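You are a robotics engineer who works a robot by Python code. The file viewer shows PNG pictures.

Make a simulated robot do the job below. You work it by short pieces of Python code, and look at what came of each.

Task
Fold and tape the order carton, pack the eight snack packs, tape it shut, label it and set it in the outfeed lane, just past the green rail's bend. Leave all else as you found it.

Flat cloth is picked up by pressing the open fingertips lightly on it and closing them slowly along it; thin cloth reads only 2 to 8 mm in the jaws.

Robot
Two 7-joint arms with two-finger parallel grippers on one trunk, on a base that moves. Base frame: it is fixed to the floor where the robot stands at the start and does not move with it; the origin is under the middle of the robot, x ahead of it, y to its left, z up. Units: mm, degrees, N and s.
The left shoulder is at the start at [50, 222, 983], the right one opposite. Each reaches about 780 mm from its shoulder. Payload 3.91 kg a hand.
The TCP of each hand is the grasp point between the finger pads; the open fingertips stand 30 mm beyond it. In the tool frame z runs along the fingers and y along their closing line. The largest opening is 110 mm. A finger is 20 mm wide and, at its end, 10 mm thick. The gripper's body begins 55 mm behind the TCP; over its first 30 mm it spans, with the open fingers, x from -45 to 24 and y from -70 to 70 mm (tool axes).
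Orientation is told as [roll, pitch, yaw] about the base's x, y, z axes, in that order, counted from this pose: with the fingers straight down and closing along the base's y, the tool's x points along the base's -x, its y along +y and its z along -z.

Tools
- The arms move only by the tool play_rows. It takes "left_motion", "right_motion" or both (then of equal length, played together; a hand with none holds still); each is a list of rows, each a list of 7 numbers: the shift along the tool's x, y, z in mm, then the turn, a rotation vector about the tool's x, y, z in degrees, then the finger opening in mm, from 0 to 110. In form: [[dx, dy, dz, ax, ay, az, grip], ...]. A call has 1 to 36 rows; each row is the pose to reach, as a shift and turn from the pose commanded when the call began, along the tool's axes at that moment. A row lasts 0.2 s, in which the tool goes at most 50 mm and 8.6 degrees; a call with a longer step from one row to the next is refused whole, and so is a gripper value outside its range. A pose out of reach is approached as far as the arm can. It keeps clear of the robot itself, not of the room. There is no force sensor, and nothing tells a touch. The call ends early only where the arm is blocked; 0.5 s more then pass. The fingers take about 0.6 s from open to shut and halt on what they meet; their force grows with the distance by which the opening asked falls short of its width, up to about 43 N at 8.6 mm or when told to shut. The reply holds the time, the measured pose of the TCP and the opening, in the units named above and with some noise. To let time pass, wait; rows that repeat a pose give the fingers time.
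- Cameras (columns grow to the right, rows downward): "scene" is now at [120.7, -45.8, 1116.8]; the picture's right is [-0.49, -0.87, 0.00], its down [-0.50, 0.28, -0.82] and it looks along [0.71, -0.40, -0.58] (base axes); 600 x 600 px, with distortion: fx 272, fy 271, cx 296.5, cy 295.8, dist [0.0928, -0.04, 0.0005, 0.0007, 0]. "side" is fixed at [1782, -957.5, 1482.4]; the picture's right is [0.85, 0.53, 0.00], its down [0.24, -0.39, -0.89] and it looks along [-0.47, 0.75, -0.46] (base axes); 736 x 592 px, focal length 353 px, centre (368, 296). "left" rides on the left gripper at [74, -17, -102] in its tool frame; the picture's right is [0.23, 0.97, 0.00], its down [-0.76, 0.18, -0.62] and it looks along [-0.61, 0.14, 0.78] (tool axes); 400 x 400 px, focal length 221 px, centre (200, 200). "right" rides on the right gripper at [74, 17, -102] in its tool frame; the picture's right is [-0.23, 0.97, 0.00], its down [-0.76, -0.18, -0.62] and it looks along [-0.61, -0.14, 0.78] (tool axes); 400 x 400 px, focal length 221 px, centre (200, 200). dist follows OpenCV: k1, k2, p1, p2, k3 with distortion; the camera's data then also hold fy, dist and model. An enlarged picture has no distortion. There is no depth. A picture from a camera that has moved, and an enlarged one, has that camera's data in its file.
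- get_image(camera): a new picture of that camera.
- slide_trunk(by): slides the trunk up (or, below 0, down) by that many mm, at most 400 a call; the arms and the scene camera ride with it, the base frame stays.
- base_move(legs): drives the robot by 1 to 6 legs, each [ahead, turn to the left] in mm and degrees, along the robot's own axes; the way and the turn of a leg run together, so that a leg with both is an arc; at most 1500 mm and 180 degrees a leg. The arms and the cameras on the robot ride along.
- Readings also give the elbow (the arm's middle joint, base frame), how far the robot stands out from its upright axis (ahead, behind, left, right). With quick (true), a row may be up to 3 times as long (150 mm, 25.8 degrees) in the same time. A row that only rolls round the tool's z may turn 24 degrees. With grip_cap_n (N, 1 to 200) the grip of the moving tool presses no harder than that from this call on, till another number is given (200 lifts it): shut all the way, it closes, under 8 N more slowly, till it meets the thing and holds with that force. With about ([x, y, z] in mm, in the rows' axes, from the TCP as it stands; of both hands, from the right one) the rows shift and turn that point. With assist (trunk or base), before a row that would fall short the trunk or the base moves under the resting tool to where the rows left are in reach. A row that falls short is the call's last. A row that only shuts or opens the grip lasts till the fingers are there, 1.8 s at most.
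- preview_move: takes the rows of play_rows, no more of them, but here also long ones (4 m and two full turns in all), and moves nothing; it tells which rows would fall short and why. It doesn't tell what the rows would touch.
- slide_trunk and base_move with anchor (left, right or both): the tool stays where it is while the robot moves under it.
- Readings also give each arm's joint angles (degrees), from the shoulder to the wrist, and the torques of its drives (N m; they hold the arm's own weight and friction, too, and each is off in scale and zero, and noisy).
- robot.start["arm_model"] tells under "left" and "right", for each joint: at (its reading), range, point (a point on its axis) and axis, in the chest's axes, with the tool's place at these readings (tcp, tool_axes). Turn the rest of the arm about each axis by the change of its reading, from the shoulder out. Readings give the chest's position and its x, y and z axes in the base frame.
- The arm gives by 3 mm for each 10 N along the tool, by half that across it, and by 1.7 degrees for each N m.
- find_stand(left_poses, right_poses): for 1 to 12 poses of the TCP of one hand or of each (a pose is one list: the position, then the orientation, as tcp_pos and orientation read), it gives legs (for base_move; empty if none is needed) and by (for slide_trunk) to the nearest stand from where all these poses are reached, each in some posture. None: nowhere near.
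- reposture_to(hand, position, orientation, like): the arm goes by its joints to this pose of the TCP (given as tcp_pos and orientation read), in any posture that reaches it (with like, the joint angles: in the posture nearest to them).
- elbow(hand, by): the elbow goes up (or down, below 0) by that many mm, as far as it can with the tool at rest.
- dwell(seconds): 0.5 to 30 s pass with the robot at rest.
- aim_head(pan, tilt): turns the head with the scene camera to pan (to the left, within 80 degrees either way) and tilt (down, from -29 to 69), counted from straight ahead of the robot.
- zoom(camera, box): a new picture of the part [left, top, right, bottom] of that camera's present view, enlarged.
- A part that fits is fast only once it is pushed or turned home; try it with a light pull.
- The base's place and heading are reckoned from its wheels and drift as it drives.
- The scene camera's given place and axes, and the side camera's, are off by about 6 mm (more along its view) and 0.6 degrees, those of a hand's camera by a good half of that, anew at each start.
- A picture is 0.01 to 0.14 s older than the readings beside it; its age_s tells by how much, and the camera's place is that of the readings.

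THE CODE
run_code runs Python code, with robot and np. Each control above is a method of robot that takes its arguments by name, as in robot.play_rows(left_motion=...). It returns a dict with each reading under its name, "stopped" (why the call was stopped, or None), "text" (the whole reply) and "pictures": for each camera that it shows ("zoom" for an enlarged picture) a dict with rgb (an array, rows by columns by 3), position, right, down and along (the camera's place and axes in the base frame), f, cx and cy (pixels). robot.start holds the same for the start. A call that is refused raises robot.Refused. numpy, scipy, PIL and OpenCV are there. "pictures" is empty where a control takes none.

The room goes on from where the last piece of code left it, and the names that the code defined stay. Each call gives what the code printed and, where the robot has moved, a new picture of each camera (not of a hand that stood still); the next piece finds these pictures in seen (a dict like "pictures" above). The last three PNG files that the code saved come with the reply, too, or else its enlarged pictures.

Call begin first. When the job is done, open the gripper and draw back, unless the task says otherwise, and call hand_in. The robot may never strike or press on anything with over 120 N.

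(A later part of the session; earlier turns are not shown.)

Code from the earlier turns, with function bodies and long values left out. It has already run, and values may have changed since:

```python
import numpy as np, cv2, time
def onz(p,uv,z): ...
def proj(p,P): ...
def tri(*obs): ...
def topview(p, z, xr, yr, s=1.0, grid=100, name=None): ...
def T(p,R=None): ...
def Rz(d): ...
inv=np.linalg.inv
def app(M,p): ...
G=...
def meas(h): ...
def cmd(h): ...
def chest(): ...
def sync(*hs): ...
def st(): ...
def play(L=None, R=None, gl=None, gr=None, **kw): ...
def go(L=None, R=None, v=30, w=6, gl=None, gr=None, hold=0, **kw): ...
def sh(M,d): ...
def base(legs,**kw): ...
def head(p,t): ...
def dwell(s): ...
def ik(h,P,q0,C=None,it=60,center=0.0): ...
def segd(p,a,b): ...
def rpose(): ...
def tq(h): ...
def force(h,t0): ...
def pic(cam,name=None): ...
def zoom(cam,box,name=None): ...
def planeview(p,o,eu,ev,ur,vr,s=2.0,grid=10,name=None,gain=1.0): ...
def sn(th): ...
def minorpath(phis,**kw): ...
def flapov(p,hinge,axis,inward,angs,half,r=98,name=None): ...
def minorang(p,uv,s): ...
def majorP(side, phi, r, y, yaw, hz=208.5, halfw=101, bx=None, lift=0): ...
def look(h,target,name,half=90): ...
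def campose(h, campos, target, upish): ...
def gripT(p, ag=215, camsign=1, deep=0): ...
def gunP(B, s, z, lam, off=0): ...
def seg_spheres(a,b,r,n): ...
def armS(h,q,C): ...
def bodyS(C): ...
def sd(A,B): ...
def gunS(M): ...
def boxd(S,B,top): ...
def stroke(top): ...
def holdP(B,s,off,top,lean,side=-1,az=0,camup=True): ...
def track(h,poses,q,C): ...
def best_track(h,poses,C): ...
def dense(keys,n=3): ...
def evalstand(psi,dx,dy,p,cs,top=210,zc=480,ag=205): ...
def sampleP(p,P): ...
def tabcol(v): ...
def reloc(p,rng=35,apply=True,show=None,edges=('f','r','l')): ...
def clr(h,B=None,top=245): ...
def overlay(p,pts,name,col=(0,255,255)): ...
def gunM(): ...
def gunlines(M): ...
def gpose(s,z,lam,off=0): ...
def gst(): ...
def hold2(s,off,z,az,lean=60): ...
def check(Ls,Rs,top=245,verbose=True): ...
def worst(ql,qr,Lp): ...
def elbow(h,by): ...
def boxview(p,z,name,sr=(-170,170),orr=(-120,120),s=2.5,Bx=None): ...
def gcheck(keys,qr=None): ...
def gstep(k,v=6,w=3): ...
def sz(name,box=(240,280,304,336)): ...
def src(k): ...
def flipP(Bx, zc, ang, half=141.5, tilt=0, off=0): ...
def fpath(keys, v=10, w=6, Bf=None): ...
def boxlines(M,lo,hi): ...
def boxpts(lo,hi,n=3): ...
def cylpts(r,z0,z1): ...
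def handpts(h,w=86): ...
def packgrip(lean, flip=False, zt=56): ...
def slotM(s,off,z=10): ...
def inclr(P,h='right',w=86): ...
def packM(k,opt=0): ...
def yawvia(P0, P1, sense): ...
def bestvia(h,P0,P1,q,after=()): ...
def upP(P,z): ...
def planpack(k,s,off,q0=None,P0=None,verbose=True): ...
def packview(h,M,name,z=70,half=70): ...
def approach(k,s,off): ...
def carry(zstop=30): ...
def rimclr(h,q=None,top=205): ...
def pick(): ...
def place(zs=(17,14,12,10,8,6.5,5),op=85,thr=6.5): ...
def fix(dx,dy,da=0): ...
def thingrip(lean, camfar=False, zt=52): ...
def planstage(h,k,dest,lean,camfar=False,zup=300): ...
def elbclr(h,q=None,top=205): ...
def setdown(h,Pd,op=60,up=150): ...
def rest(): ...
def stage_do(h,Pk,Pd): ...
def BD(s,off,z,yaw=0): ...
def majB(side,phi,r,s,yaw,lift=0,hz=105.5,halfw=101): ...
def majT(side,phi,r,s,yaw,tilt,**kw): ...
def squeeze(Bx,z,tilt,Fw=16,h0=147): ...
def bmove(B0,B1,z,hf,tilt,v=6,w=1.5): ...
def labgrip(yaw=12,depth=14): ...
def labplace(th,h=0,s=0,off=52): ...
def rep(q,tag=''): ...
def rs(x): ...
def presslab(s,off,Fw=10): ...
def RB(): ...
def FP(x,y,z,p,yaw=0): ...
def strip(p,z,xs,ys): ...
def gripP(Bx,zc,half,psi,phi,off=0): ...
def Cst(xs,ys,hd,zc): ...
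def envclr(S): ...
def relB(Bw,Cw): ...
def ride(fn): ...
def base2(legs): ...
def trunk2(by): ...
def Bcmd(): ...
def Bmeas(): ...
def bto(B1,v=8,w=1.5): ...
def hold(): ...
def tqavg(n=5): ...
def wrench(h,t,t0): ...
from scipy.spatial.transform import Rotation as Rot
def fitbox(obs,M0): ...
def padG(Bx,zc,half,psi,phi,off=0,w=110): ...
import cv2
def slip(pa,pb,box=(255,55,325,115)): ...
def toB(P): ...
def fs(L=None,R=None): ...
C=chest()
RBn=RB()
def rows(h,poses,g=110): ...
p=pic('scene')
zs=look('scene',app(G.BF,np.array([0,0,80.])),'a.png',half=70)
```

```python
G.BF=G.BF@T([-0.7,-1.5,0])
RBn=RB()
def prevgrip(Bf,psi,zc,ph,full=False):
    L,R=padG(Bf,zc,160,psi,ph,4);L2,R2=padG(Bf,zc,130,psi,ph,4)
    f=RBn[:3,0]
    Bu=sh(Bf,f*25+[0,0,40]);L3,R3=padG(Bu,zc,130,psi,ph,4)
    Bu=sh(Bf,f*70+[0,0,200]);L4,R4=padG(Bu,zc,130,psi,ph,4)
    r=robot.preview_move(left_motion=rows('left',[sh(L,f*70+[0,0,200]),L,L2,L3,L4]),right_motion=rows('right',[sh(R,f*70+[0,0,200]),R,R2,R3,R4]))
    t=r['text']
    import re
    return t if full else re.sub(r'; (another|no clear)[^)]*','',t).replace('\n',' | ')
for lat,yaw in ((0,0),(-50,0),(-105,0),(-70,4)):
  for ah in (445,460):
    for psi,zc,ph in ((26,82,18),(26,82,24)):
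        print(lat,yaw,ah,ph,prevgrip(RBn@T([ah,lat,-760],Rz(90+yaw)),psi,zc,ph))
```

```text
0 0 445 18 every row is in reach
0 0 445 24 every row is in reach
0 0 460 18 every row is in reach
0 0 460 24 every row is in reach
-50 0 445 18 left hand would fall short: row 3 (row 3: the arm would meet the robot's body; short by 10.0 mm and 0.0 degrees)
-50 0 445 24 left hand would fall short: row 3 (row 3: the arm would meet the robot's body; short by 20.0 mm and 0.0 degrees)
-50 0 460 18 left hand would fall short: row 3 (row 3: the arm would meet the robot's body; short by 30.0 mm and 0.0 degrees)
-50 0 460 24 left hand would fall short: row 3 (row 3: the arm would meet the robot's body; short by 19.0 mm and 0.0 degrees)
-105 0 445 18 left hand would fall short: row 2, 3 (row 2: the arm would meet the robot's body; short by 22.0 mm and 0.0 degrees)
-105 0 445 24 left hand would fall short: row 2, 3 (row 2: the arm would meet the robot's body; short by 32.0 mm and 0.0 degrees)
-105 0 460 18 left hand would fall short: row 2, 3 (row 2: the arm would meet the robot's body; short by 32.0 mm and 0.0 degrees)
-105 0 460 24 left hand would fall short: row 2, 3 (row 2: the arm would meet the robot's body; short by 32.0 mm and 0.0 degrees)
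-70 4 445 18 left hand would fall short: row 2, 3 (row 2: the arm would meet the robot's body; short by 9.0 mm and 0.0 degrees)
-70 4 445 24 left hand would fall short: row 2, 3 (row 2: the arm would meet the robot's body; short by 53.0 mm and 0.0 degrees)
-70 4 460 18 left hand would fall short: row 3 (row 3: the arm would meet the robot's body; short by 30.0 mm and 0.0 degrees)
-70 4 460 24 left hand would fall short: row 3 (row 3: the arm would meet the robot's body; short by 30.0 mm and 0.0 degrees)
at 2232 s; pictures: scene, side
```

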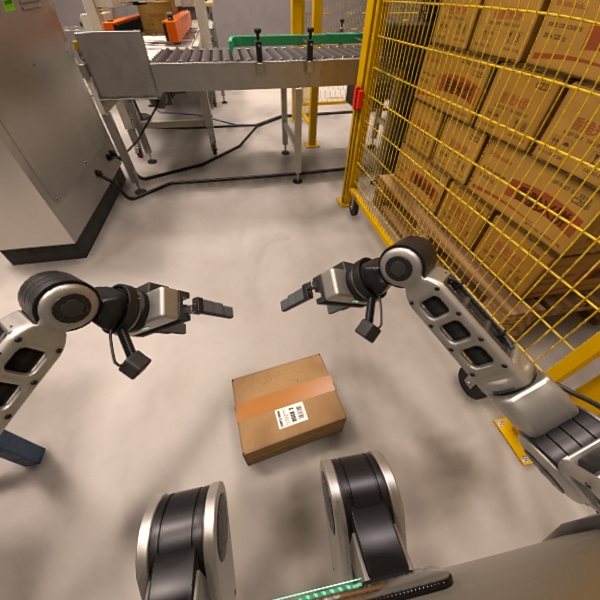

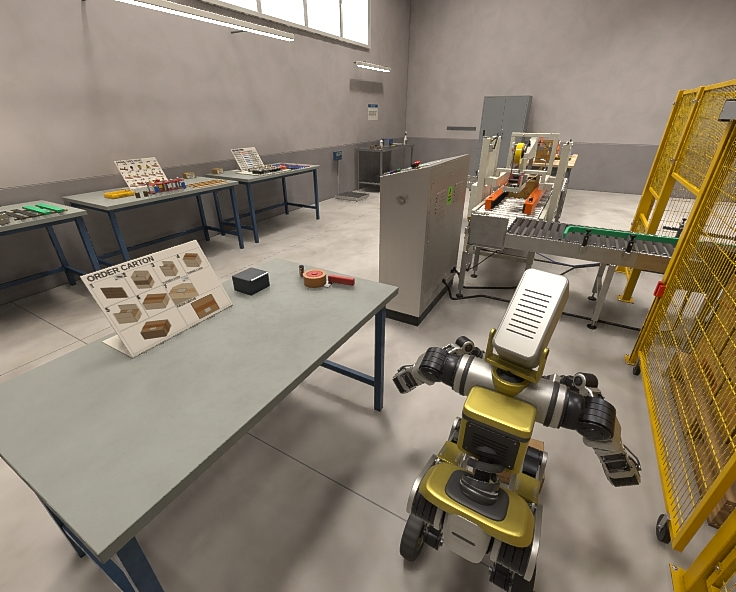

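```python
x,y,hd=rpose()
base([[0,-61-hd]]);x,y,hd=rpose();print(rpose())
# back until on the carton's centre line
def lateral(x,y): return (inv(G.BF)@np.array([x,y,0,1.]))[0]
d=np.array([np.cos(np.radians(hd)),np.sin(np.radians(hd))])
t=-lateral(x,y)/(lateral(x+d[0],y+d[1])-lateral(x,y));print('back',t)
assert -360<t<0
base([[t,0]]);x,y,hd=rpose();print(rpose(),lateral(x,y))
base([[0,-81.3-hd]]);x,y,hd=rpose();print(rpose(),lateral(x,y))
sync('left','right');p=pic('scene','a.png')
print((inv(RB())@G.BF)[:3,3].round(0))
```

```text
(np.float64(-569.4513075131485), np.float64(-788.470362729491), np.float64(-60.6329739462757))
back -311.66813486538655
(np.float64(-714.4754159598574), np.float64(-523.5784829573142), np.float64(-60.832973946275686)) 6.711358344407131
(np.float64(-719.7680530734615), np.float64(-521.7569472360888), np.float64(-80.93297394627572)) 1.75514589981492
[ 721.   -6. -760.]
at 2238 s; pictures: scene, right, left, side, a.png
```

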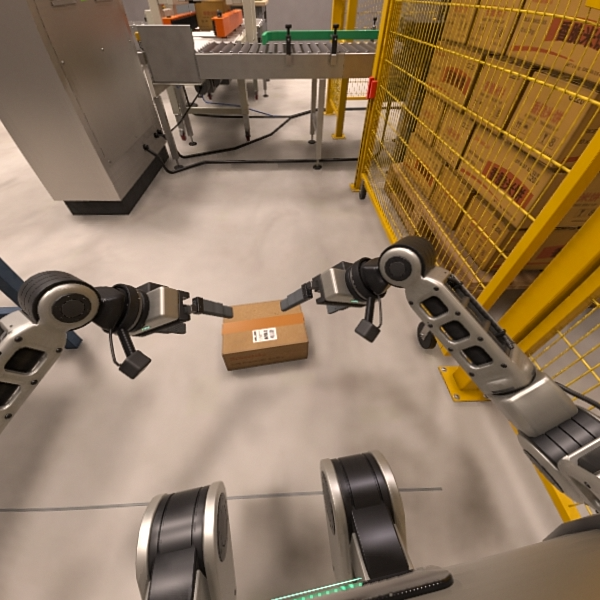

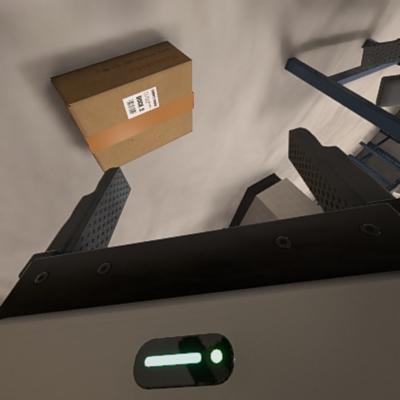

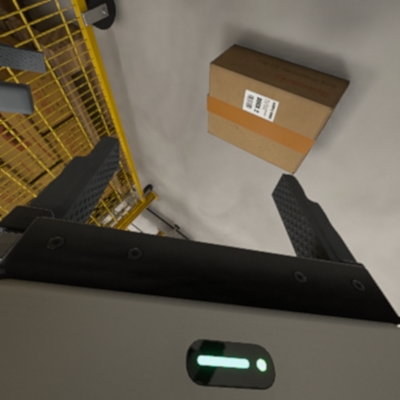

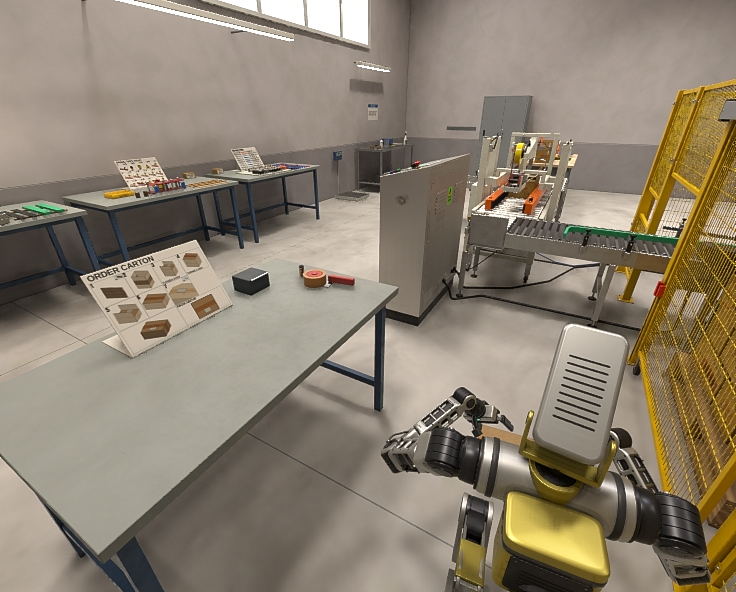

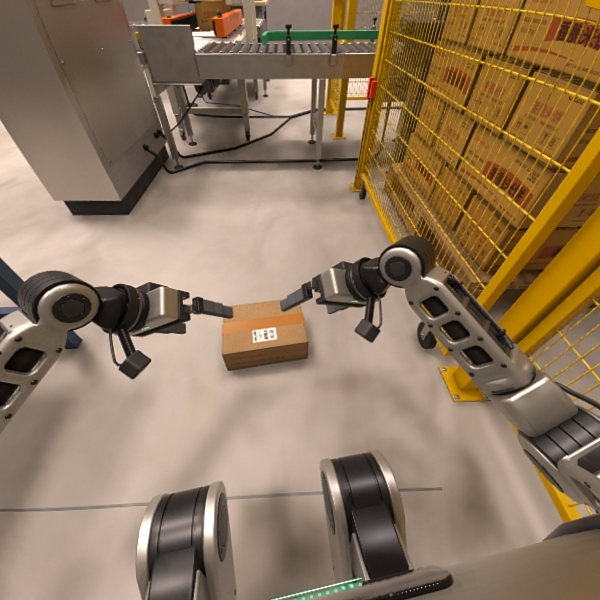

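```python
for uv in [(440,367),(453,402),(468,388),(425,345)]: print(onz(p,uv,-760).round(0), app(inv(RB()),onz(p,uv,-760)).round(0))
base([[269,-0.5]]);sync('left','right');print(rpose(),G.r['stands out'])
p=pic('scene');zs=look('scene',app(G.BF,np.array([0,0,80.])),'a.png',half=70)
planeview(zs,app(G.BF,np.array([0,0,108.5])),-G.BF[:3,0],-G.BF[:3,1],(-170,170),(-120,120),2.5,20,'b.png')
print((inv(RB())@G.BF)[:3,3].round(0))
```

```text
[-1221. -1121.  -760.] [ 513. -590. -760.]
[-1215. -1000.  -760.] [ 395. -565. -760.]
[-1282. -1047.  -760.] [ 430. -638. -760.]
[-1201. -1211.  -760.] [ 604. -584. -760.]
(np.float64(-679.2410476677085), np.float64(-785.7239183382362), np.float64(-81.13297394627573)) [490.0, 293.0, 448.0, 421.0]
[ 454.   -3. -760.]
at 2240 s; pictures: scene, right, left, side, a.png, b.png
```

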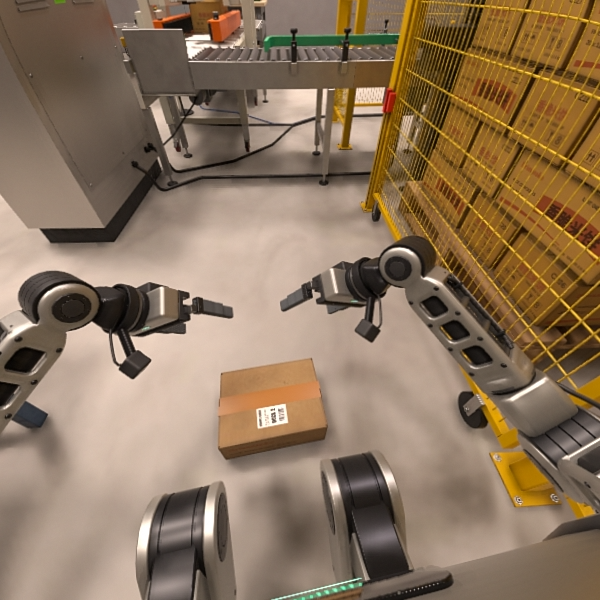

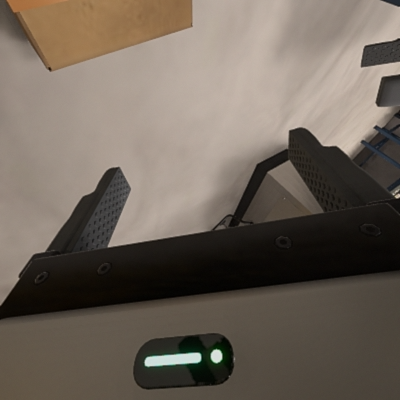

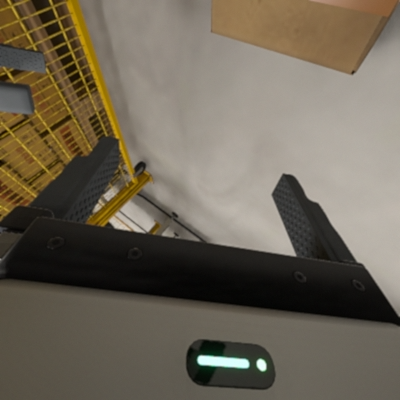

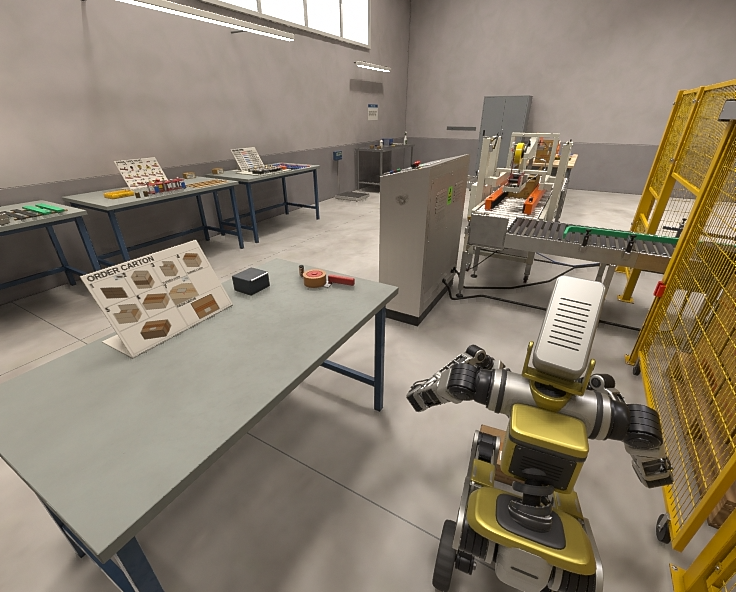

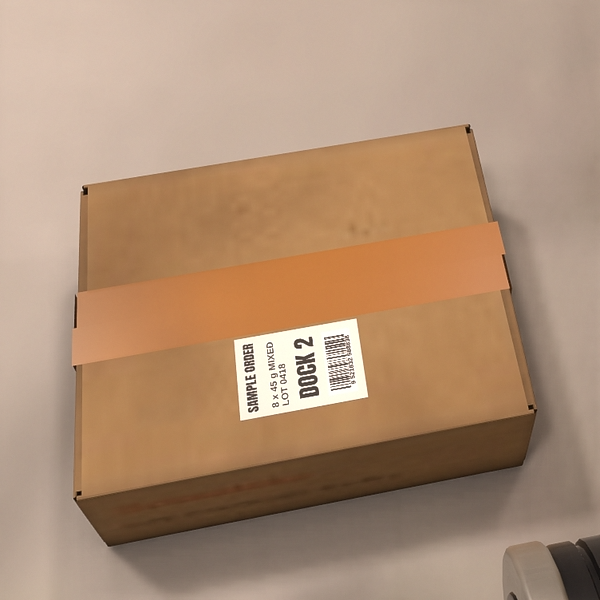

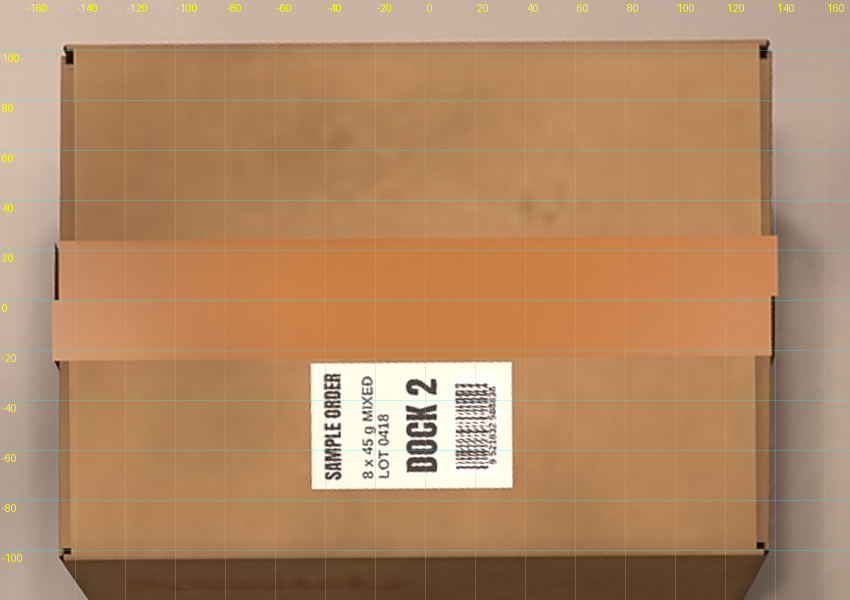

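```python
G.BF=G.BF@T([4.5,-1,0],Rz(0.2));RBn=RB();fw=RBn[:3,0]
PSI,PHI,GO,GZ=27,22,3,80
print(prevgrip(G.BF,PSI,GZ,PHI))
L,R=padG(G.BF,GZ,165,PSI,PHI,GO)
ok=go(L=sh(L,fw*70+[0,0,200]),R=sh(R,fw*70+[0,0,200]),v=20,w=5,gl=110,gr=110); sync('left','right')
go(L=sh(L,fw*25+[0,0,60]),R=sh(R,fw*25+[0,0,60]),v=15); sync('left','right')
go(L=L,R=R,v=8)
L,R=padG(G.BF,GZ,152,PSI,PHI,GO);go(L=L,R=R,v=6); st()
zs=look('scene',app(G.BF,np.array([0,0,80.])),'a.png',half=110)
```

```text
every row is in reach
left pos [ -495.6 -1196.   -631.8] z [-0.39 -0.4  -0.83] y [ 0.91 -0.03 -0.42] w 109.9 err [ 0.5 -1.2  0.3] aerr [ 0.  -0.1  0.1] q [ 22.  10. -45.  34.  77. -26. -24.]
right pos [ -726.6 -1231.5  -632.6] z [ 0.5  -0.26 -0.82] y [0.85 0.31 0.42] w 109.6 err [-0.  -0.7 -0.5] aerr [-0.4 -0.1  0.2] q [ 23.  10. -47.  33.  81. -25. -27.]
chest [-677.3 -786.8    1.1] hd -81.3 t 2249.1
at 2249 s; pictures: scene, right, left, side, a.png
```

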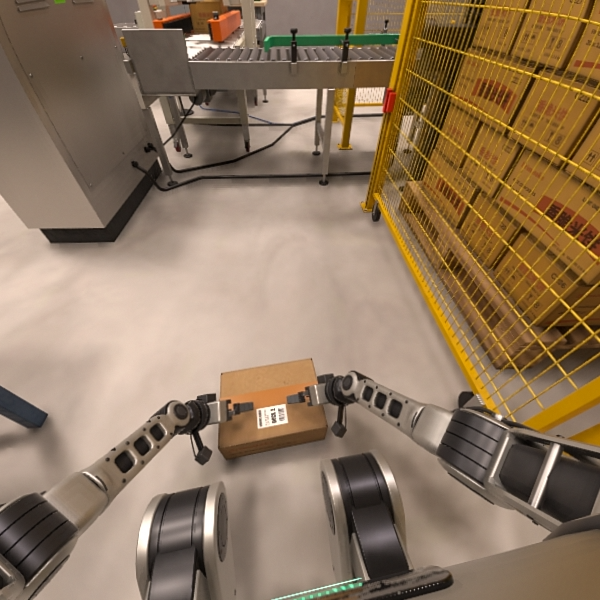

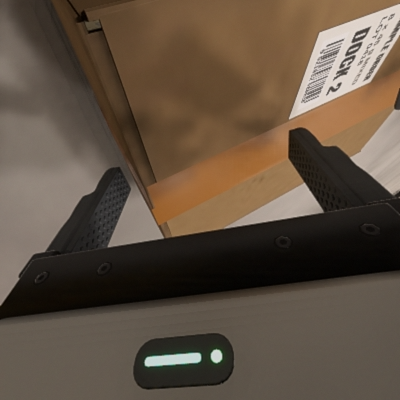

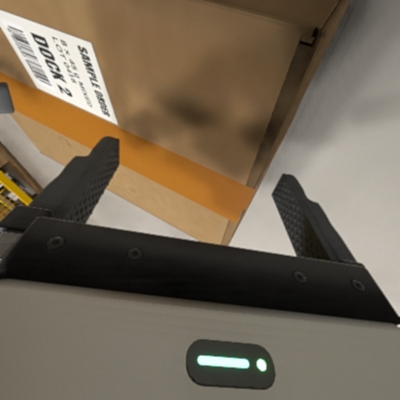

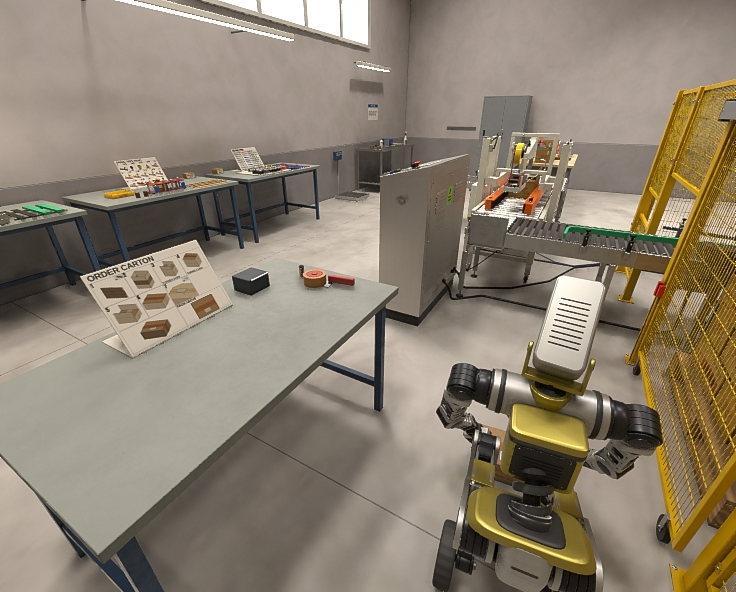

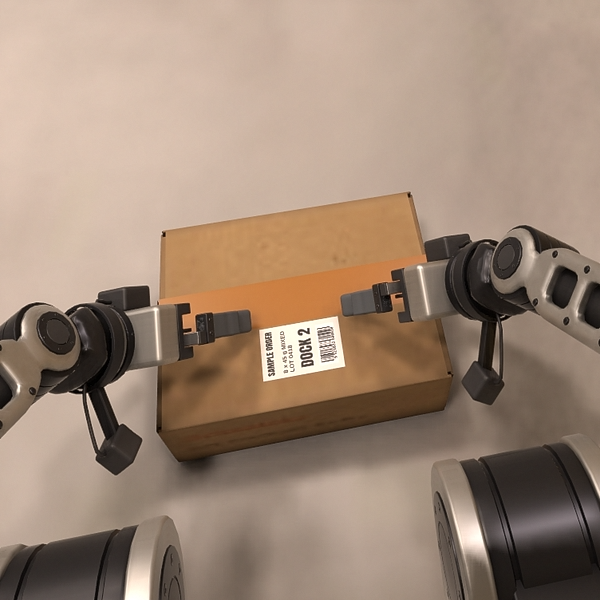

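```python
pl=pic('left');pr=pic('right')
for nm,p_,cs in (('L',pl,[(141.5,102,108),(141.5,-102,108),(40,25.5,109),(40,75.5,109)]),('R',pr,[(-141.5,102,108),(-141.5,-102,108),(-40,25.5,109),(-40,75.5,109)])):
    print(nm,[proj(p_,app(G.BF,np.array(c,float))).round(0) for c in cs])
zoom('left',[0,0,340,340],'a.png');zoom('right',[60,0,400,340],'b.png')
hf=150
L,R=padG(G.BF,GZ,hf,PSI,PHI,GO);play(L=[L],R=[R])
tl,tr=tq('left'),tq('right');sv=G.BF[:3,0]
while hf>122:
    hf-=1.5
    L,R=padG(G.BF,GZ,hf,PSI,PHI,GO);ok=play(L=[L],R=[R])
    Fl,Fr=force('left',tl),force('right',tr)
    gap=(meas('left')[:3,3]-meas('right')[:3,3])@sv
    print(hf,Fl.round(1),Fr.round(1),'gap %.1f'%gap)
    if not ok or (-Fl@sv+Fr@sv)/2>19.5: break
st()
for h,sy in (('left',1),('right',-1)):
    print(h,'outer',app(inv(G.BF),app(meas(h),np.array([0,sy*55,30.]))).round(1),'inner',app(inv(G.BF),app(meas(h),np.array([10,-sy*55,30.]))).round(1))
```

```text
L [array([327.,  26.]), array([226., 254.]), array([118., 123.]), array([90., 39.])]
R [array([77.,  5.]), array([177., 253.]), array([290., 116.]), array([323.,  26.])]
148.5 [0.  0.1 0.4] [ 0.5 -0.7 -0.8] gap 225.7
147.0 [ 0.1 -2.  -1.6] [-0.4  0.7  1.7] gap 221.4
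145.5 [-0.4  0.9  1.3] [ 3.  -0.7 -1.5] gap 220.5
144.0 [-0.5 -3.  -3.8] [ 5.1 -0.1 -2.8] gap 219.6
142.5 [-0.   0.7  2.1] [ 5.6 -2.  -3.8] gap 216.6
141.0 [-3.2 -4.5 -5.3] [ 7.7 -2.5 -5. ] gap 216.2
139.5 [-4.8 -5.3 -7.5] [5.7 3.9 2.9] gap 215.2
138.0 [-5.3 -3.4 -3.1] [11.9 -3.  -8.3] gap 214.7
136.5 [-8.1 -5.9 -6.4] [11.7  0.9 -2.8] gap 214.0
135.0 [ -9.9  -8.1 -11.7] [14.  -1.9 -7.7] gap 211.8
133.5 [-11.5  -8.7  -9.5] [15.6 -1.8 -5.7] gap 212.9
132.0 [-11.6  -4.6  -3.7] [17.4 -3.  -8.5] gap 212.5
130.5 [-13.5  -3.3  -0.7] [18.2 -0.6 -5.8] gap 212.9
129.0 [-16.4 -12.1 -11.8] [ 22.6  -5.6 -14.6] gap 212.8
left pos [ -506.8 -1199.7  -635.4] z [-0.37 -0.4  -0.84] y [ 0.92 -0.02 -0.39] w 109.9 err [12.  -1.4 -3.3] aerr [ 0.3 -1.7  0.6] q [ 26.  10. -58.  31.  83. -21. -18.]
right pos [ -717.1 -1232.6  -637.2] z [ 0.47 -0.28 -0.84] y [0.87 0.3  0.39] w 109.6 err [-13.2  -5.3  -5.1] aerr [-0.8  2.  -0.9] q [ 26.  10. -59.  31.  84. -20. -18.]
chest [-677.9 -786.6   -0.5] hd -81.3 t 2256.9
left outer [142.3   0.1  77.8] inner [ 42.8  27.1 117.3]
right outer [-145.    -0.    76.4] inner [-45.   26.8 115. ]
at 2257 s; pictures: scene, right, left, side, a.png, b.png
```

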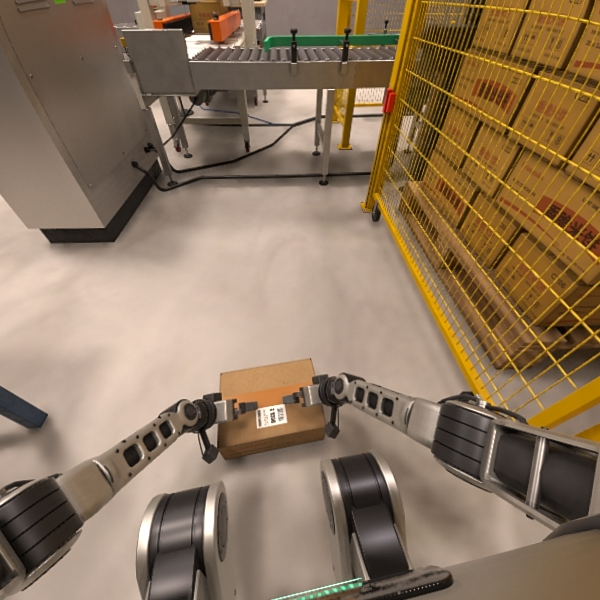

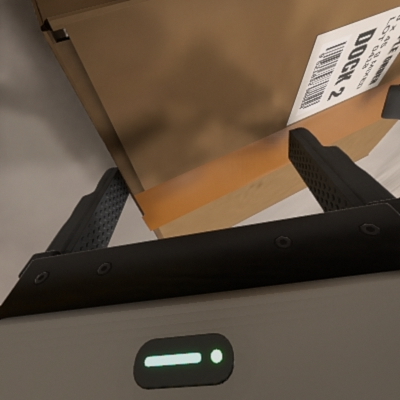

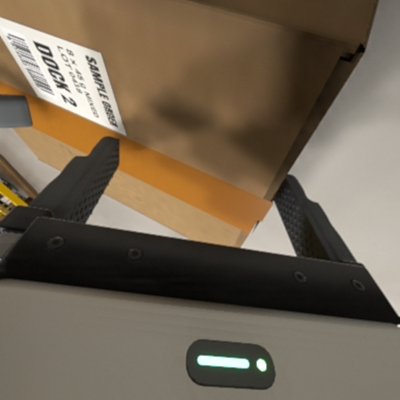

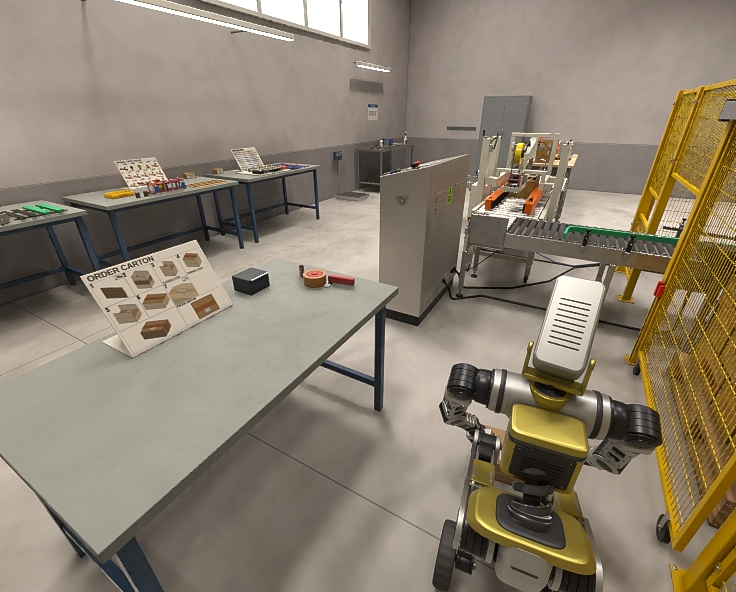

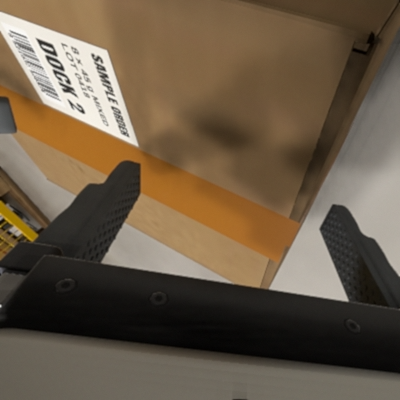

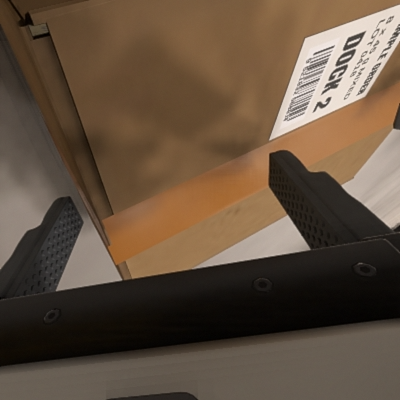

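```python
HF=hf
TLB,TRB=[inv(G.BF)@P for P in padG(G.BF,GZ,HF,PSI,PHI,GO)]
MLB,MRB=inv(G.BF)@meas('left'),inv(G.BF)@meas('right')
def slip(pa,pb,boxes=((330,25,378,80),(35,45,105,115))):
    a=cv2.cvtColor(pa['rgb'],cv2.COLOR_RGB2GRAY).astype('f4');b=cv2.cvtColor(pb['rgb'],cv2.COLOR_RGB2GRAY).astype('f4')
    out=[]
    for bx in boxes:
        t=a[bx[1]:bx[3],bx[0]:bx[2]];m=20
        s=b[bx[1]-m:bx[3]+m,bx[0]-m:bx[2]+m]
        r=cv2.matchTemplate(s,t,cv2.TM_CCOEFF_NORMED);_,mx,_,loc=cv2.minMaxLoc(r);out.append((loc[0]-m,loc[1]-m,round(mx,2)))
    return out
p0=pic('left');hold()
bto(sh(G.BF,fw*6+[0,0,12]),v=3);hold();print(slip(p0,pic('left')))
trunk2(6);hold();print(slip(p0,pic('left')))
dwell(3);hold();print(slip(p0,pic('left')))
```

```text
carton [ -607.9 -1234.9  -760. ] yaw 8.9 up [0. 0. 1.] gap 212.8 cmdgap 187.2 tq [ 11.4 -11.2   2.5   9.    1.   -0.2  -0.1] [  8.5 -13.8   0.    8.5   1.3  -0.8  -0.2]
carton [ -605.  -1238.9  -749.8] yaw 9.0 up [-0.   -0.01  1.  ] gap 211.3 cmdgap 187.2 tq [ 12.  -11.4   3.8  10.8   1.4   0.1  -0.2] [  9.7 -13.    0.5  10.4   1.3  -0.4  -0.2]
[(1, 0, 0.99), (0, 0, 1.0)]
carton [ -605.2 -1237.8  -742.9] yaw 9.0 up [-0.   -0.01  1.  ] gap 212.1 cmdgap 187.2 tq [ 11.4 -11.6   4.   10.5   1.3   0.2  -0.2] [  9.  -13.7   1.1   9.8   1.4  -0.2  -0.2]
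[(0, 0, 0.99), (0, 1, 0.98)]
carton [ -605.8 -1237.4  -743. ] yaw 9.0 up [-0.   -0.01  1.  ] gap 212.2 cmdgap 187.2 tq [ 11.8 -11.2   3.2  11.    1.2   0.   -0.2] [  9.6 -13.3   0.8  10.2   1.4  -0.2  -0.2]
[(1, 0, 0.99), (0, 0, 0.97)]
at 2262 s; pictures: scene, right, left, side
```

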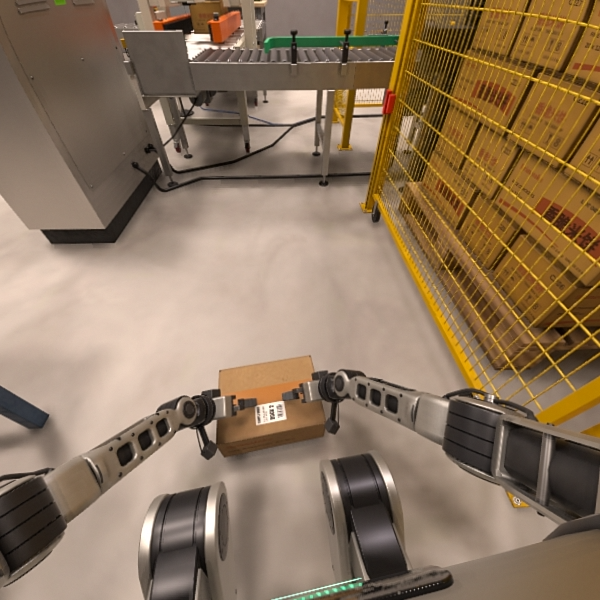

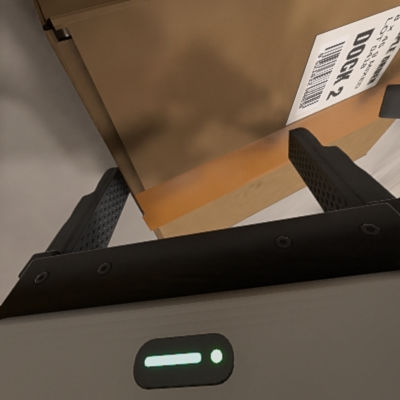

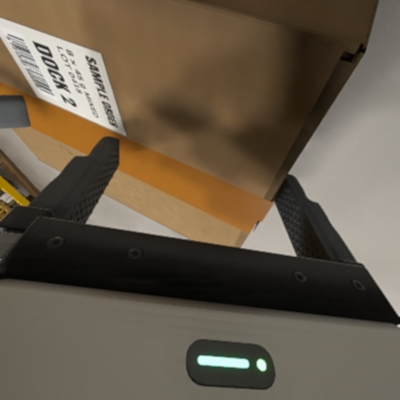

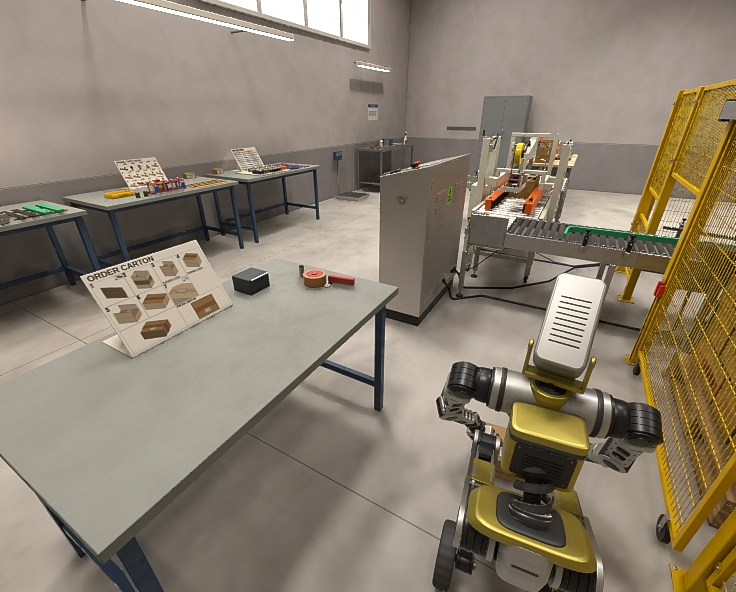

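```python
def bprev(Bs):
    B0=Bcmd();dl=inv(B0)@cmd('left');dr=inv(B0)@cmd('right')
    r=robot.preview_move(left_motion=rows('left',[b@dl for b in Bs]),right_motion=rows('right',[b@dr for b in Bs]))
    return r['text']
B0=Bcmd()
Bs=[sh(B0,fw*25+[0,0,40]),sh(B0,fw*60+[0,0,130]),sh(B0,fw*65+[0,0,230])]
t=bprev(Bs);print(t)
dwell(1);hold();print(slip(p0,pic('left')))
assert 'every row is in reach' in t and tq('left')[1]<-8
for b in Bs:
    assert bto(b,v=7);hold();print(slip(p0,pic('left')))
print(G.r['stands out'])
```

```text
every row is in reach
carton [ -605.8 -1237.4  -743. ] yaw 9.0 up [-0.   -0.01  1.  ] gap 212.2 cmdgap 187.2 tq [ 11.6 -11.8   3.2  10.7   1.3   0.1  -0.2] [  9.8 -13.4   1.   10.2   1.4  -0.2  -0.2]
[(1, 0, 0.99), (-1, 0, 0.97)]
carton [ -601.  -1262.   -703.1] yaw 9.0 up [-0.   -0.01  1.  ] gap 212.0 cmdgap 187.2 tq [ 12.6 -10.7   4.4  11.2   1.6   1.2  -0.1] [ 10.2 -12.4   2.   10.4   1.8   1.1  -0.3]
[(1, 1, 0.97), (-1, 0, 0.98)]
carton [ -596.4 -1297.5  -612.5] yaw 9.0 up [-0.   -0.01  1.  ] gap 210.7 cmdgap 187.2 tq [ 13.4 -10.    5.6  11.3   2.2   2.4  -0.2] [ 11.3 -11.6   3.6  10.7   2.3   2.3  -0.2]
[(3, 0, 0.94), (-1, 0, 0.97)]
carton [ -595.9 -1302.3  -513. ] yaw 9.0 up [-0.   -0.01  1.  ] gap 210.7 cmdgap 187.2 tq [14.  -9.5  7.2 10.8  2.4  3.3 -0.2] [ 11.8 -10.2   4.6   9.9   2.7   3.4  -0.3]
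[(6, 1, 0.92), (-2, 0, 0.94)]
[531.0, 293.0, 447.0, 447.0]
at 2271 s; pictures: scene, right, left, side
```

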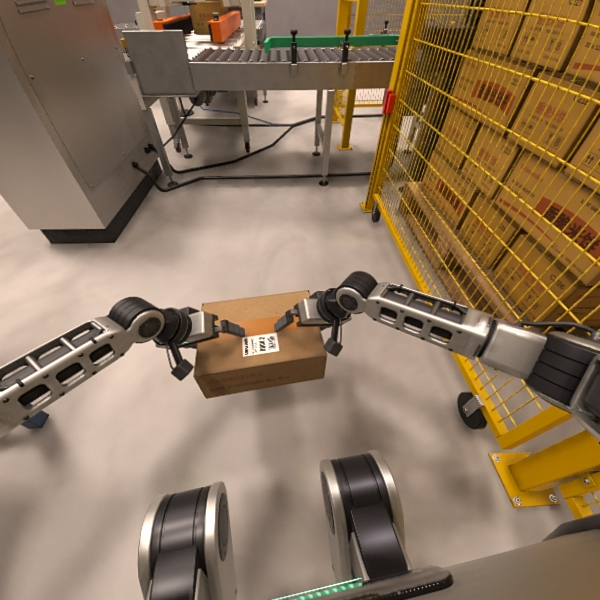

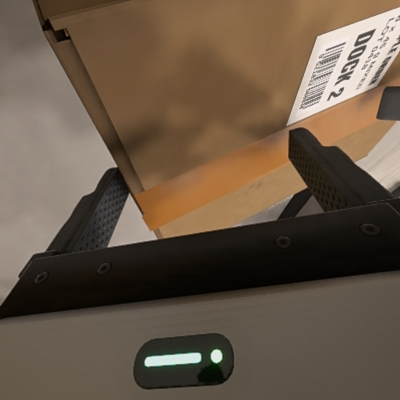

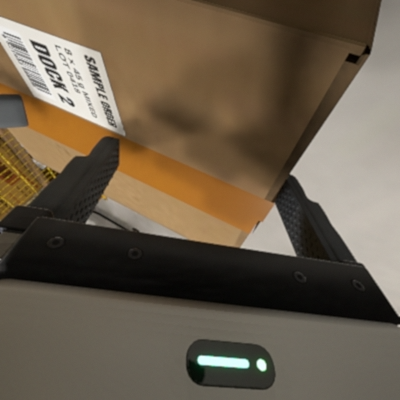

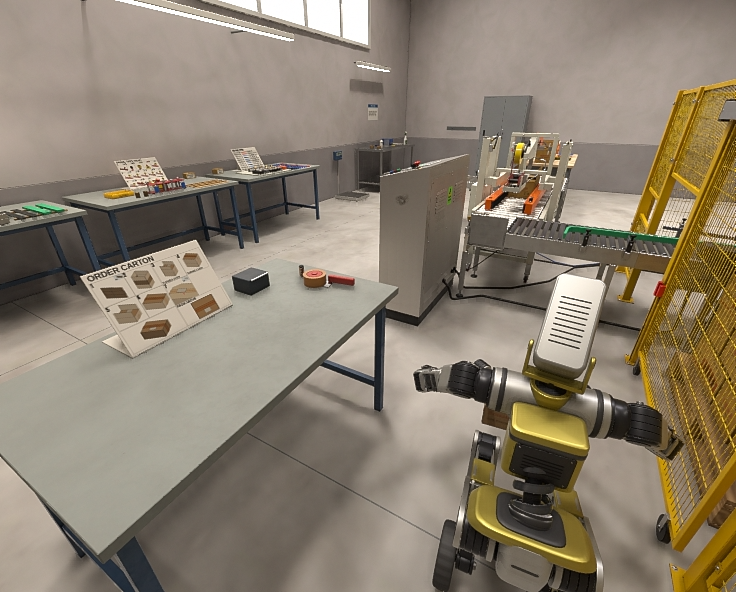

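```python
p2=pic('left')
base2([[530,0]]);print(rpose(),slip(p2,pic('left')))
x,y,hd=rpose()
base2([[0,-90-hd]]);print(rpose(),slip(p2,pic('left')))
x,y,hd=rpose()
base2([[y+1850,0]]);print(rpose(),slip(p2,pic('left')));hold()
p=pic('scene','a.png')
```

```text
(np.float64(-598.5768681713992), np.float64(-1311.1562547491076), np.float64(-81.4329739462757)) [(-1, -1, 0.99), (0, 0, 0.97)]
(np.float64(-599.5736069835889), np.float64(-1310.3521952113401), np.float64(-89.8329739462757)) [(-1, -1, 0.98), (0, 0, 0.97)]
(np.float64(-596.45473431707), np.float64(-1846.7693114868089), np.float64(-90.03297394627573)) [(-1, -1, 0.94), (0, 0, 0.97)]
carton [ -594.9 -2369.3  -512.2] yaw 0.2 up [-0.   -0.01  1.  ] gap 212.3 cmdgap 187.2 tq [13.6 -9.3  6.8 11.1  2.4  3.3 -0.2] [ 11.6 -11.    4.4  10.3   2.7   3.3  -0.2]
at 2309 s; pictures: scene, right, left, side, a.png
```

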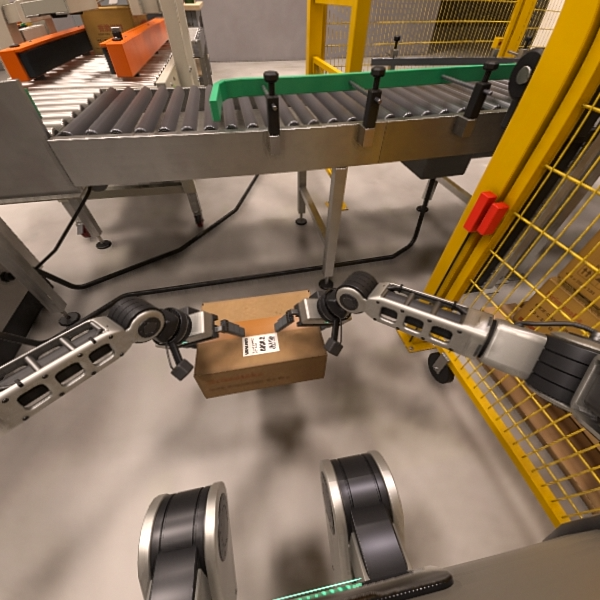

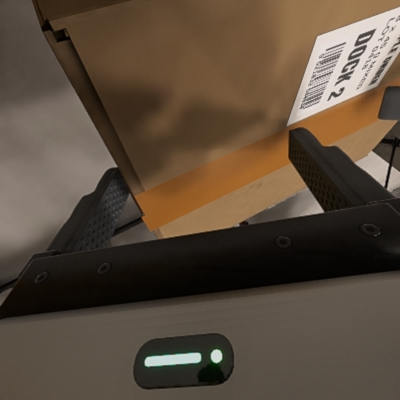

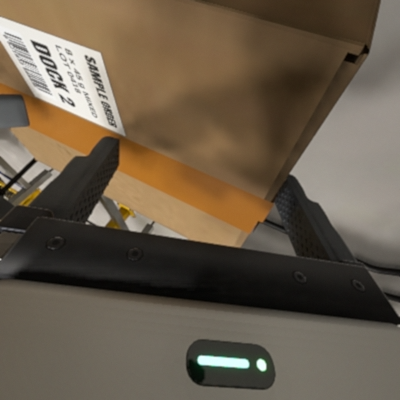

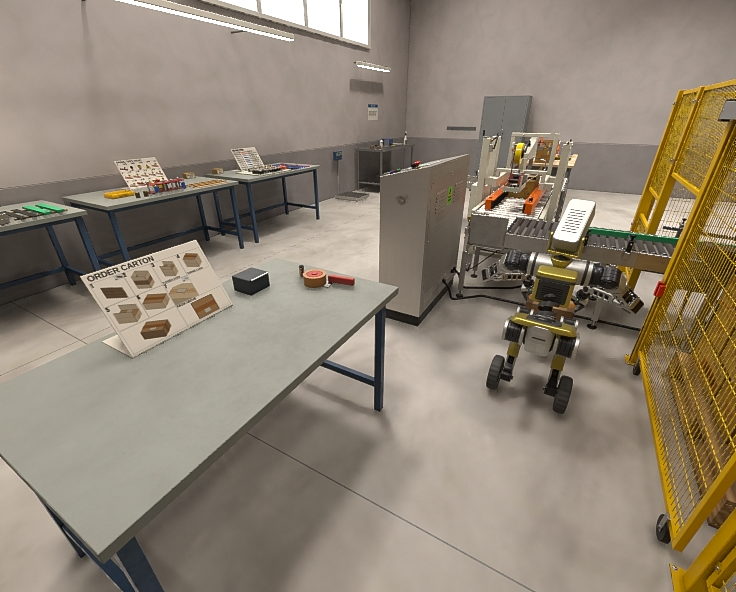

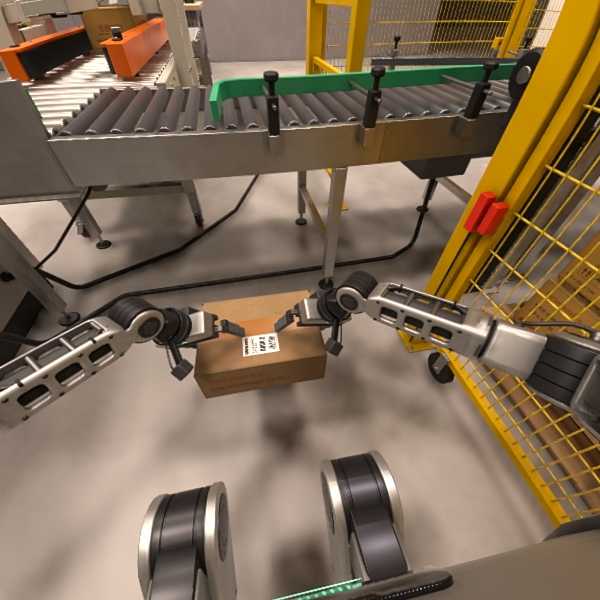

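```python
zlo=zoom('scene',[190,20,430,260],'a.png');G.plo=p
trunk2(220);hold();print(slip(p2,pic('left')))
trunk2(230);hold();print(slip(p2,pic('left')),chest()[:3,3].round(0))
p=pic('scene');G.phi=p
zhi=zoom('scene',[190,100,430,340],'b.png')
```

```text
carton [ -594.8 -2367.9  -293.7] yaw 0.2 up [-0.   -0.01  1.  ] gap 211.7 cmdgap 187.2 tq [14.3 -9.   7.  11.4  2.4  3.4 -0.1] [ 11.7 -10.7   4.6  11.    2.7   3.3  -0.2]
[(-1, 0, 0.98), (1, 0, 0.97)]
carton [ -594.  -2368.4   -63.3] yaw 0.2 up [-0.   -0.01  1.  ] gap 210.2 cmdgap 187.2 tq [14.6 -9.3  7.2 11.2  2.4  3.3 -0.1] [ 11.9 -10.5   4.8  10.9   2.7   3.3  -0.1]
[(-1, -1, 0.98), (0, 1, 0.97)] [ -596. -1848.   453.]
at 2315 s; pictures: scene, right, left, side, a.png, b.png
```

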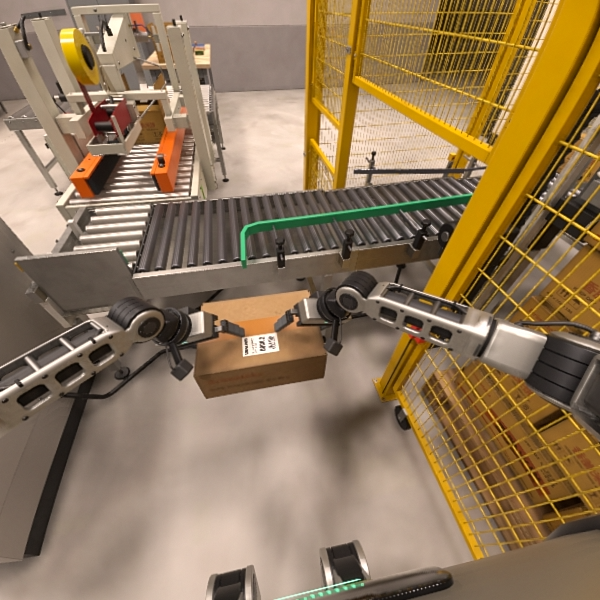

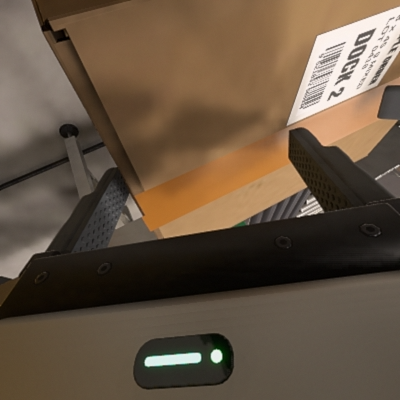

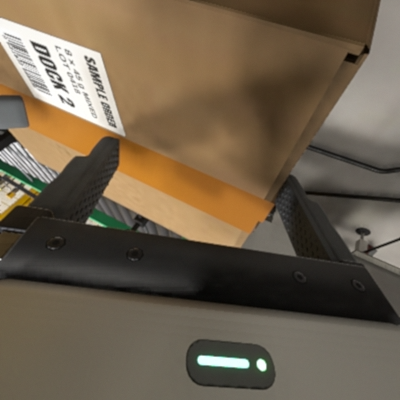

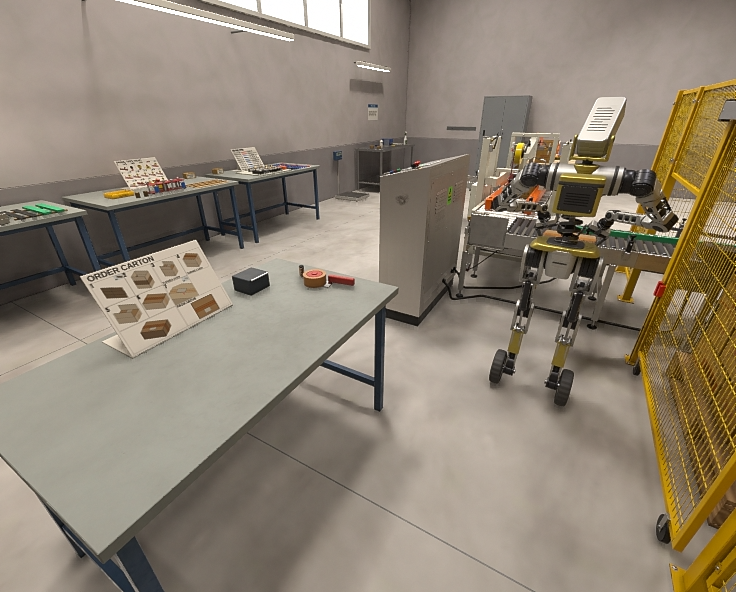

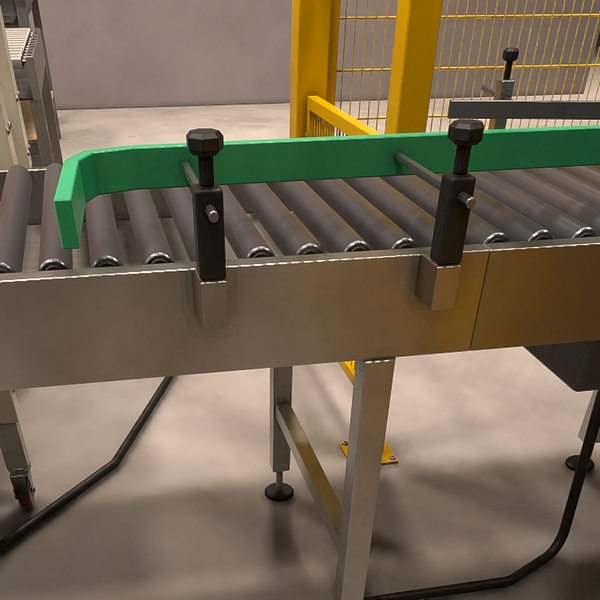

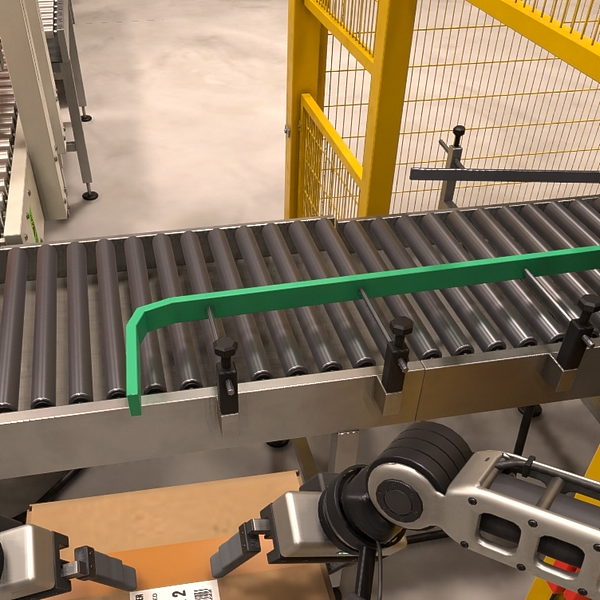

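```python
pairs={'tiptop':((63,202),(133,395)),'tipbot':((71,247),(136,415)),'knob1':((204,132),(225,344)),'knob2':((466,123),(401,321)),'rodend1':((213,217),(231,393)),'rodend2':((470,204),(404,368)),'rod1':((185,164),(209,309)),'rod2':((398,157),(361,291)),'seamtop':((490,251),(421,368)),'seambot':((470,349),(416,422)),'brk1':((215,283),(230,415)),'knobfar':((511,50),(459,128)),'darkend':((450,108),(411,174))}
for k,(a,b) in pairs.items():
    P_,e=tri((zlo,a),(zhi,b));print(k,P_.round(0),e.round(1))
topview(zhi,-33,(-1300,-400),(-3250,-2650),1.0,50,'a.png')
topview(zhi,-112,(-1300,-400),(-3450,-2650),1.0,50,'b.png')
for uv in [(374,382),(385,401)]: print('postfoot',onz(G.phi,uv,-760).round(0))
print('switch',tri((G.plo,(484,193)),(G.phi,(412,326))))
```

```text
tiptop [ -559. -2729.   -36.] [0.3 0.3]
tipbot [ -558. -2728.   -71.] [0.7 0.7]
knob1 [ -693. -2767.     5.] [0.6 0.6]
knob2 [ -952. -2783.     3.] [0.5 0.5]
rodend1 [ -694. -2731.   -53.] [0.3 0.3]
rodend2 [ -955. -2749.   -57.] [1.3 1.3]
rod1 [ -687. -2944.   -50.] [0.2 0.2]
rod2 [ -946. -2961.   -54.] [0.6 0.6]
seamtop [-1019. -2822.  -120.] [3.9 3.9]
seambot [-1019. -2810.  -226.] [0.8 0.8]
brk1 [ -695. -2759.  -118.] [1.2 1.2]
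knobfar [-1308. -3497.    -5.] [0.4 0.4]
darkend [-1190. -3440.   -74.] [0.3 0.3]
postfoot [-1113. -2534.  -760.]
postfoot [-1129. -2434.  -760.]
switch (array([-1075.91, -2436.41,  -148.38]), array([1.3, 1.3]))
at 2315 s; pictures: a.png, b.png
```

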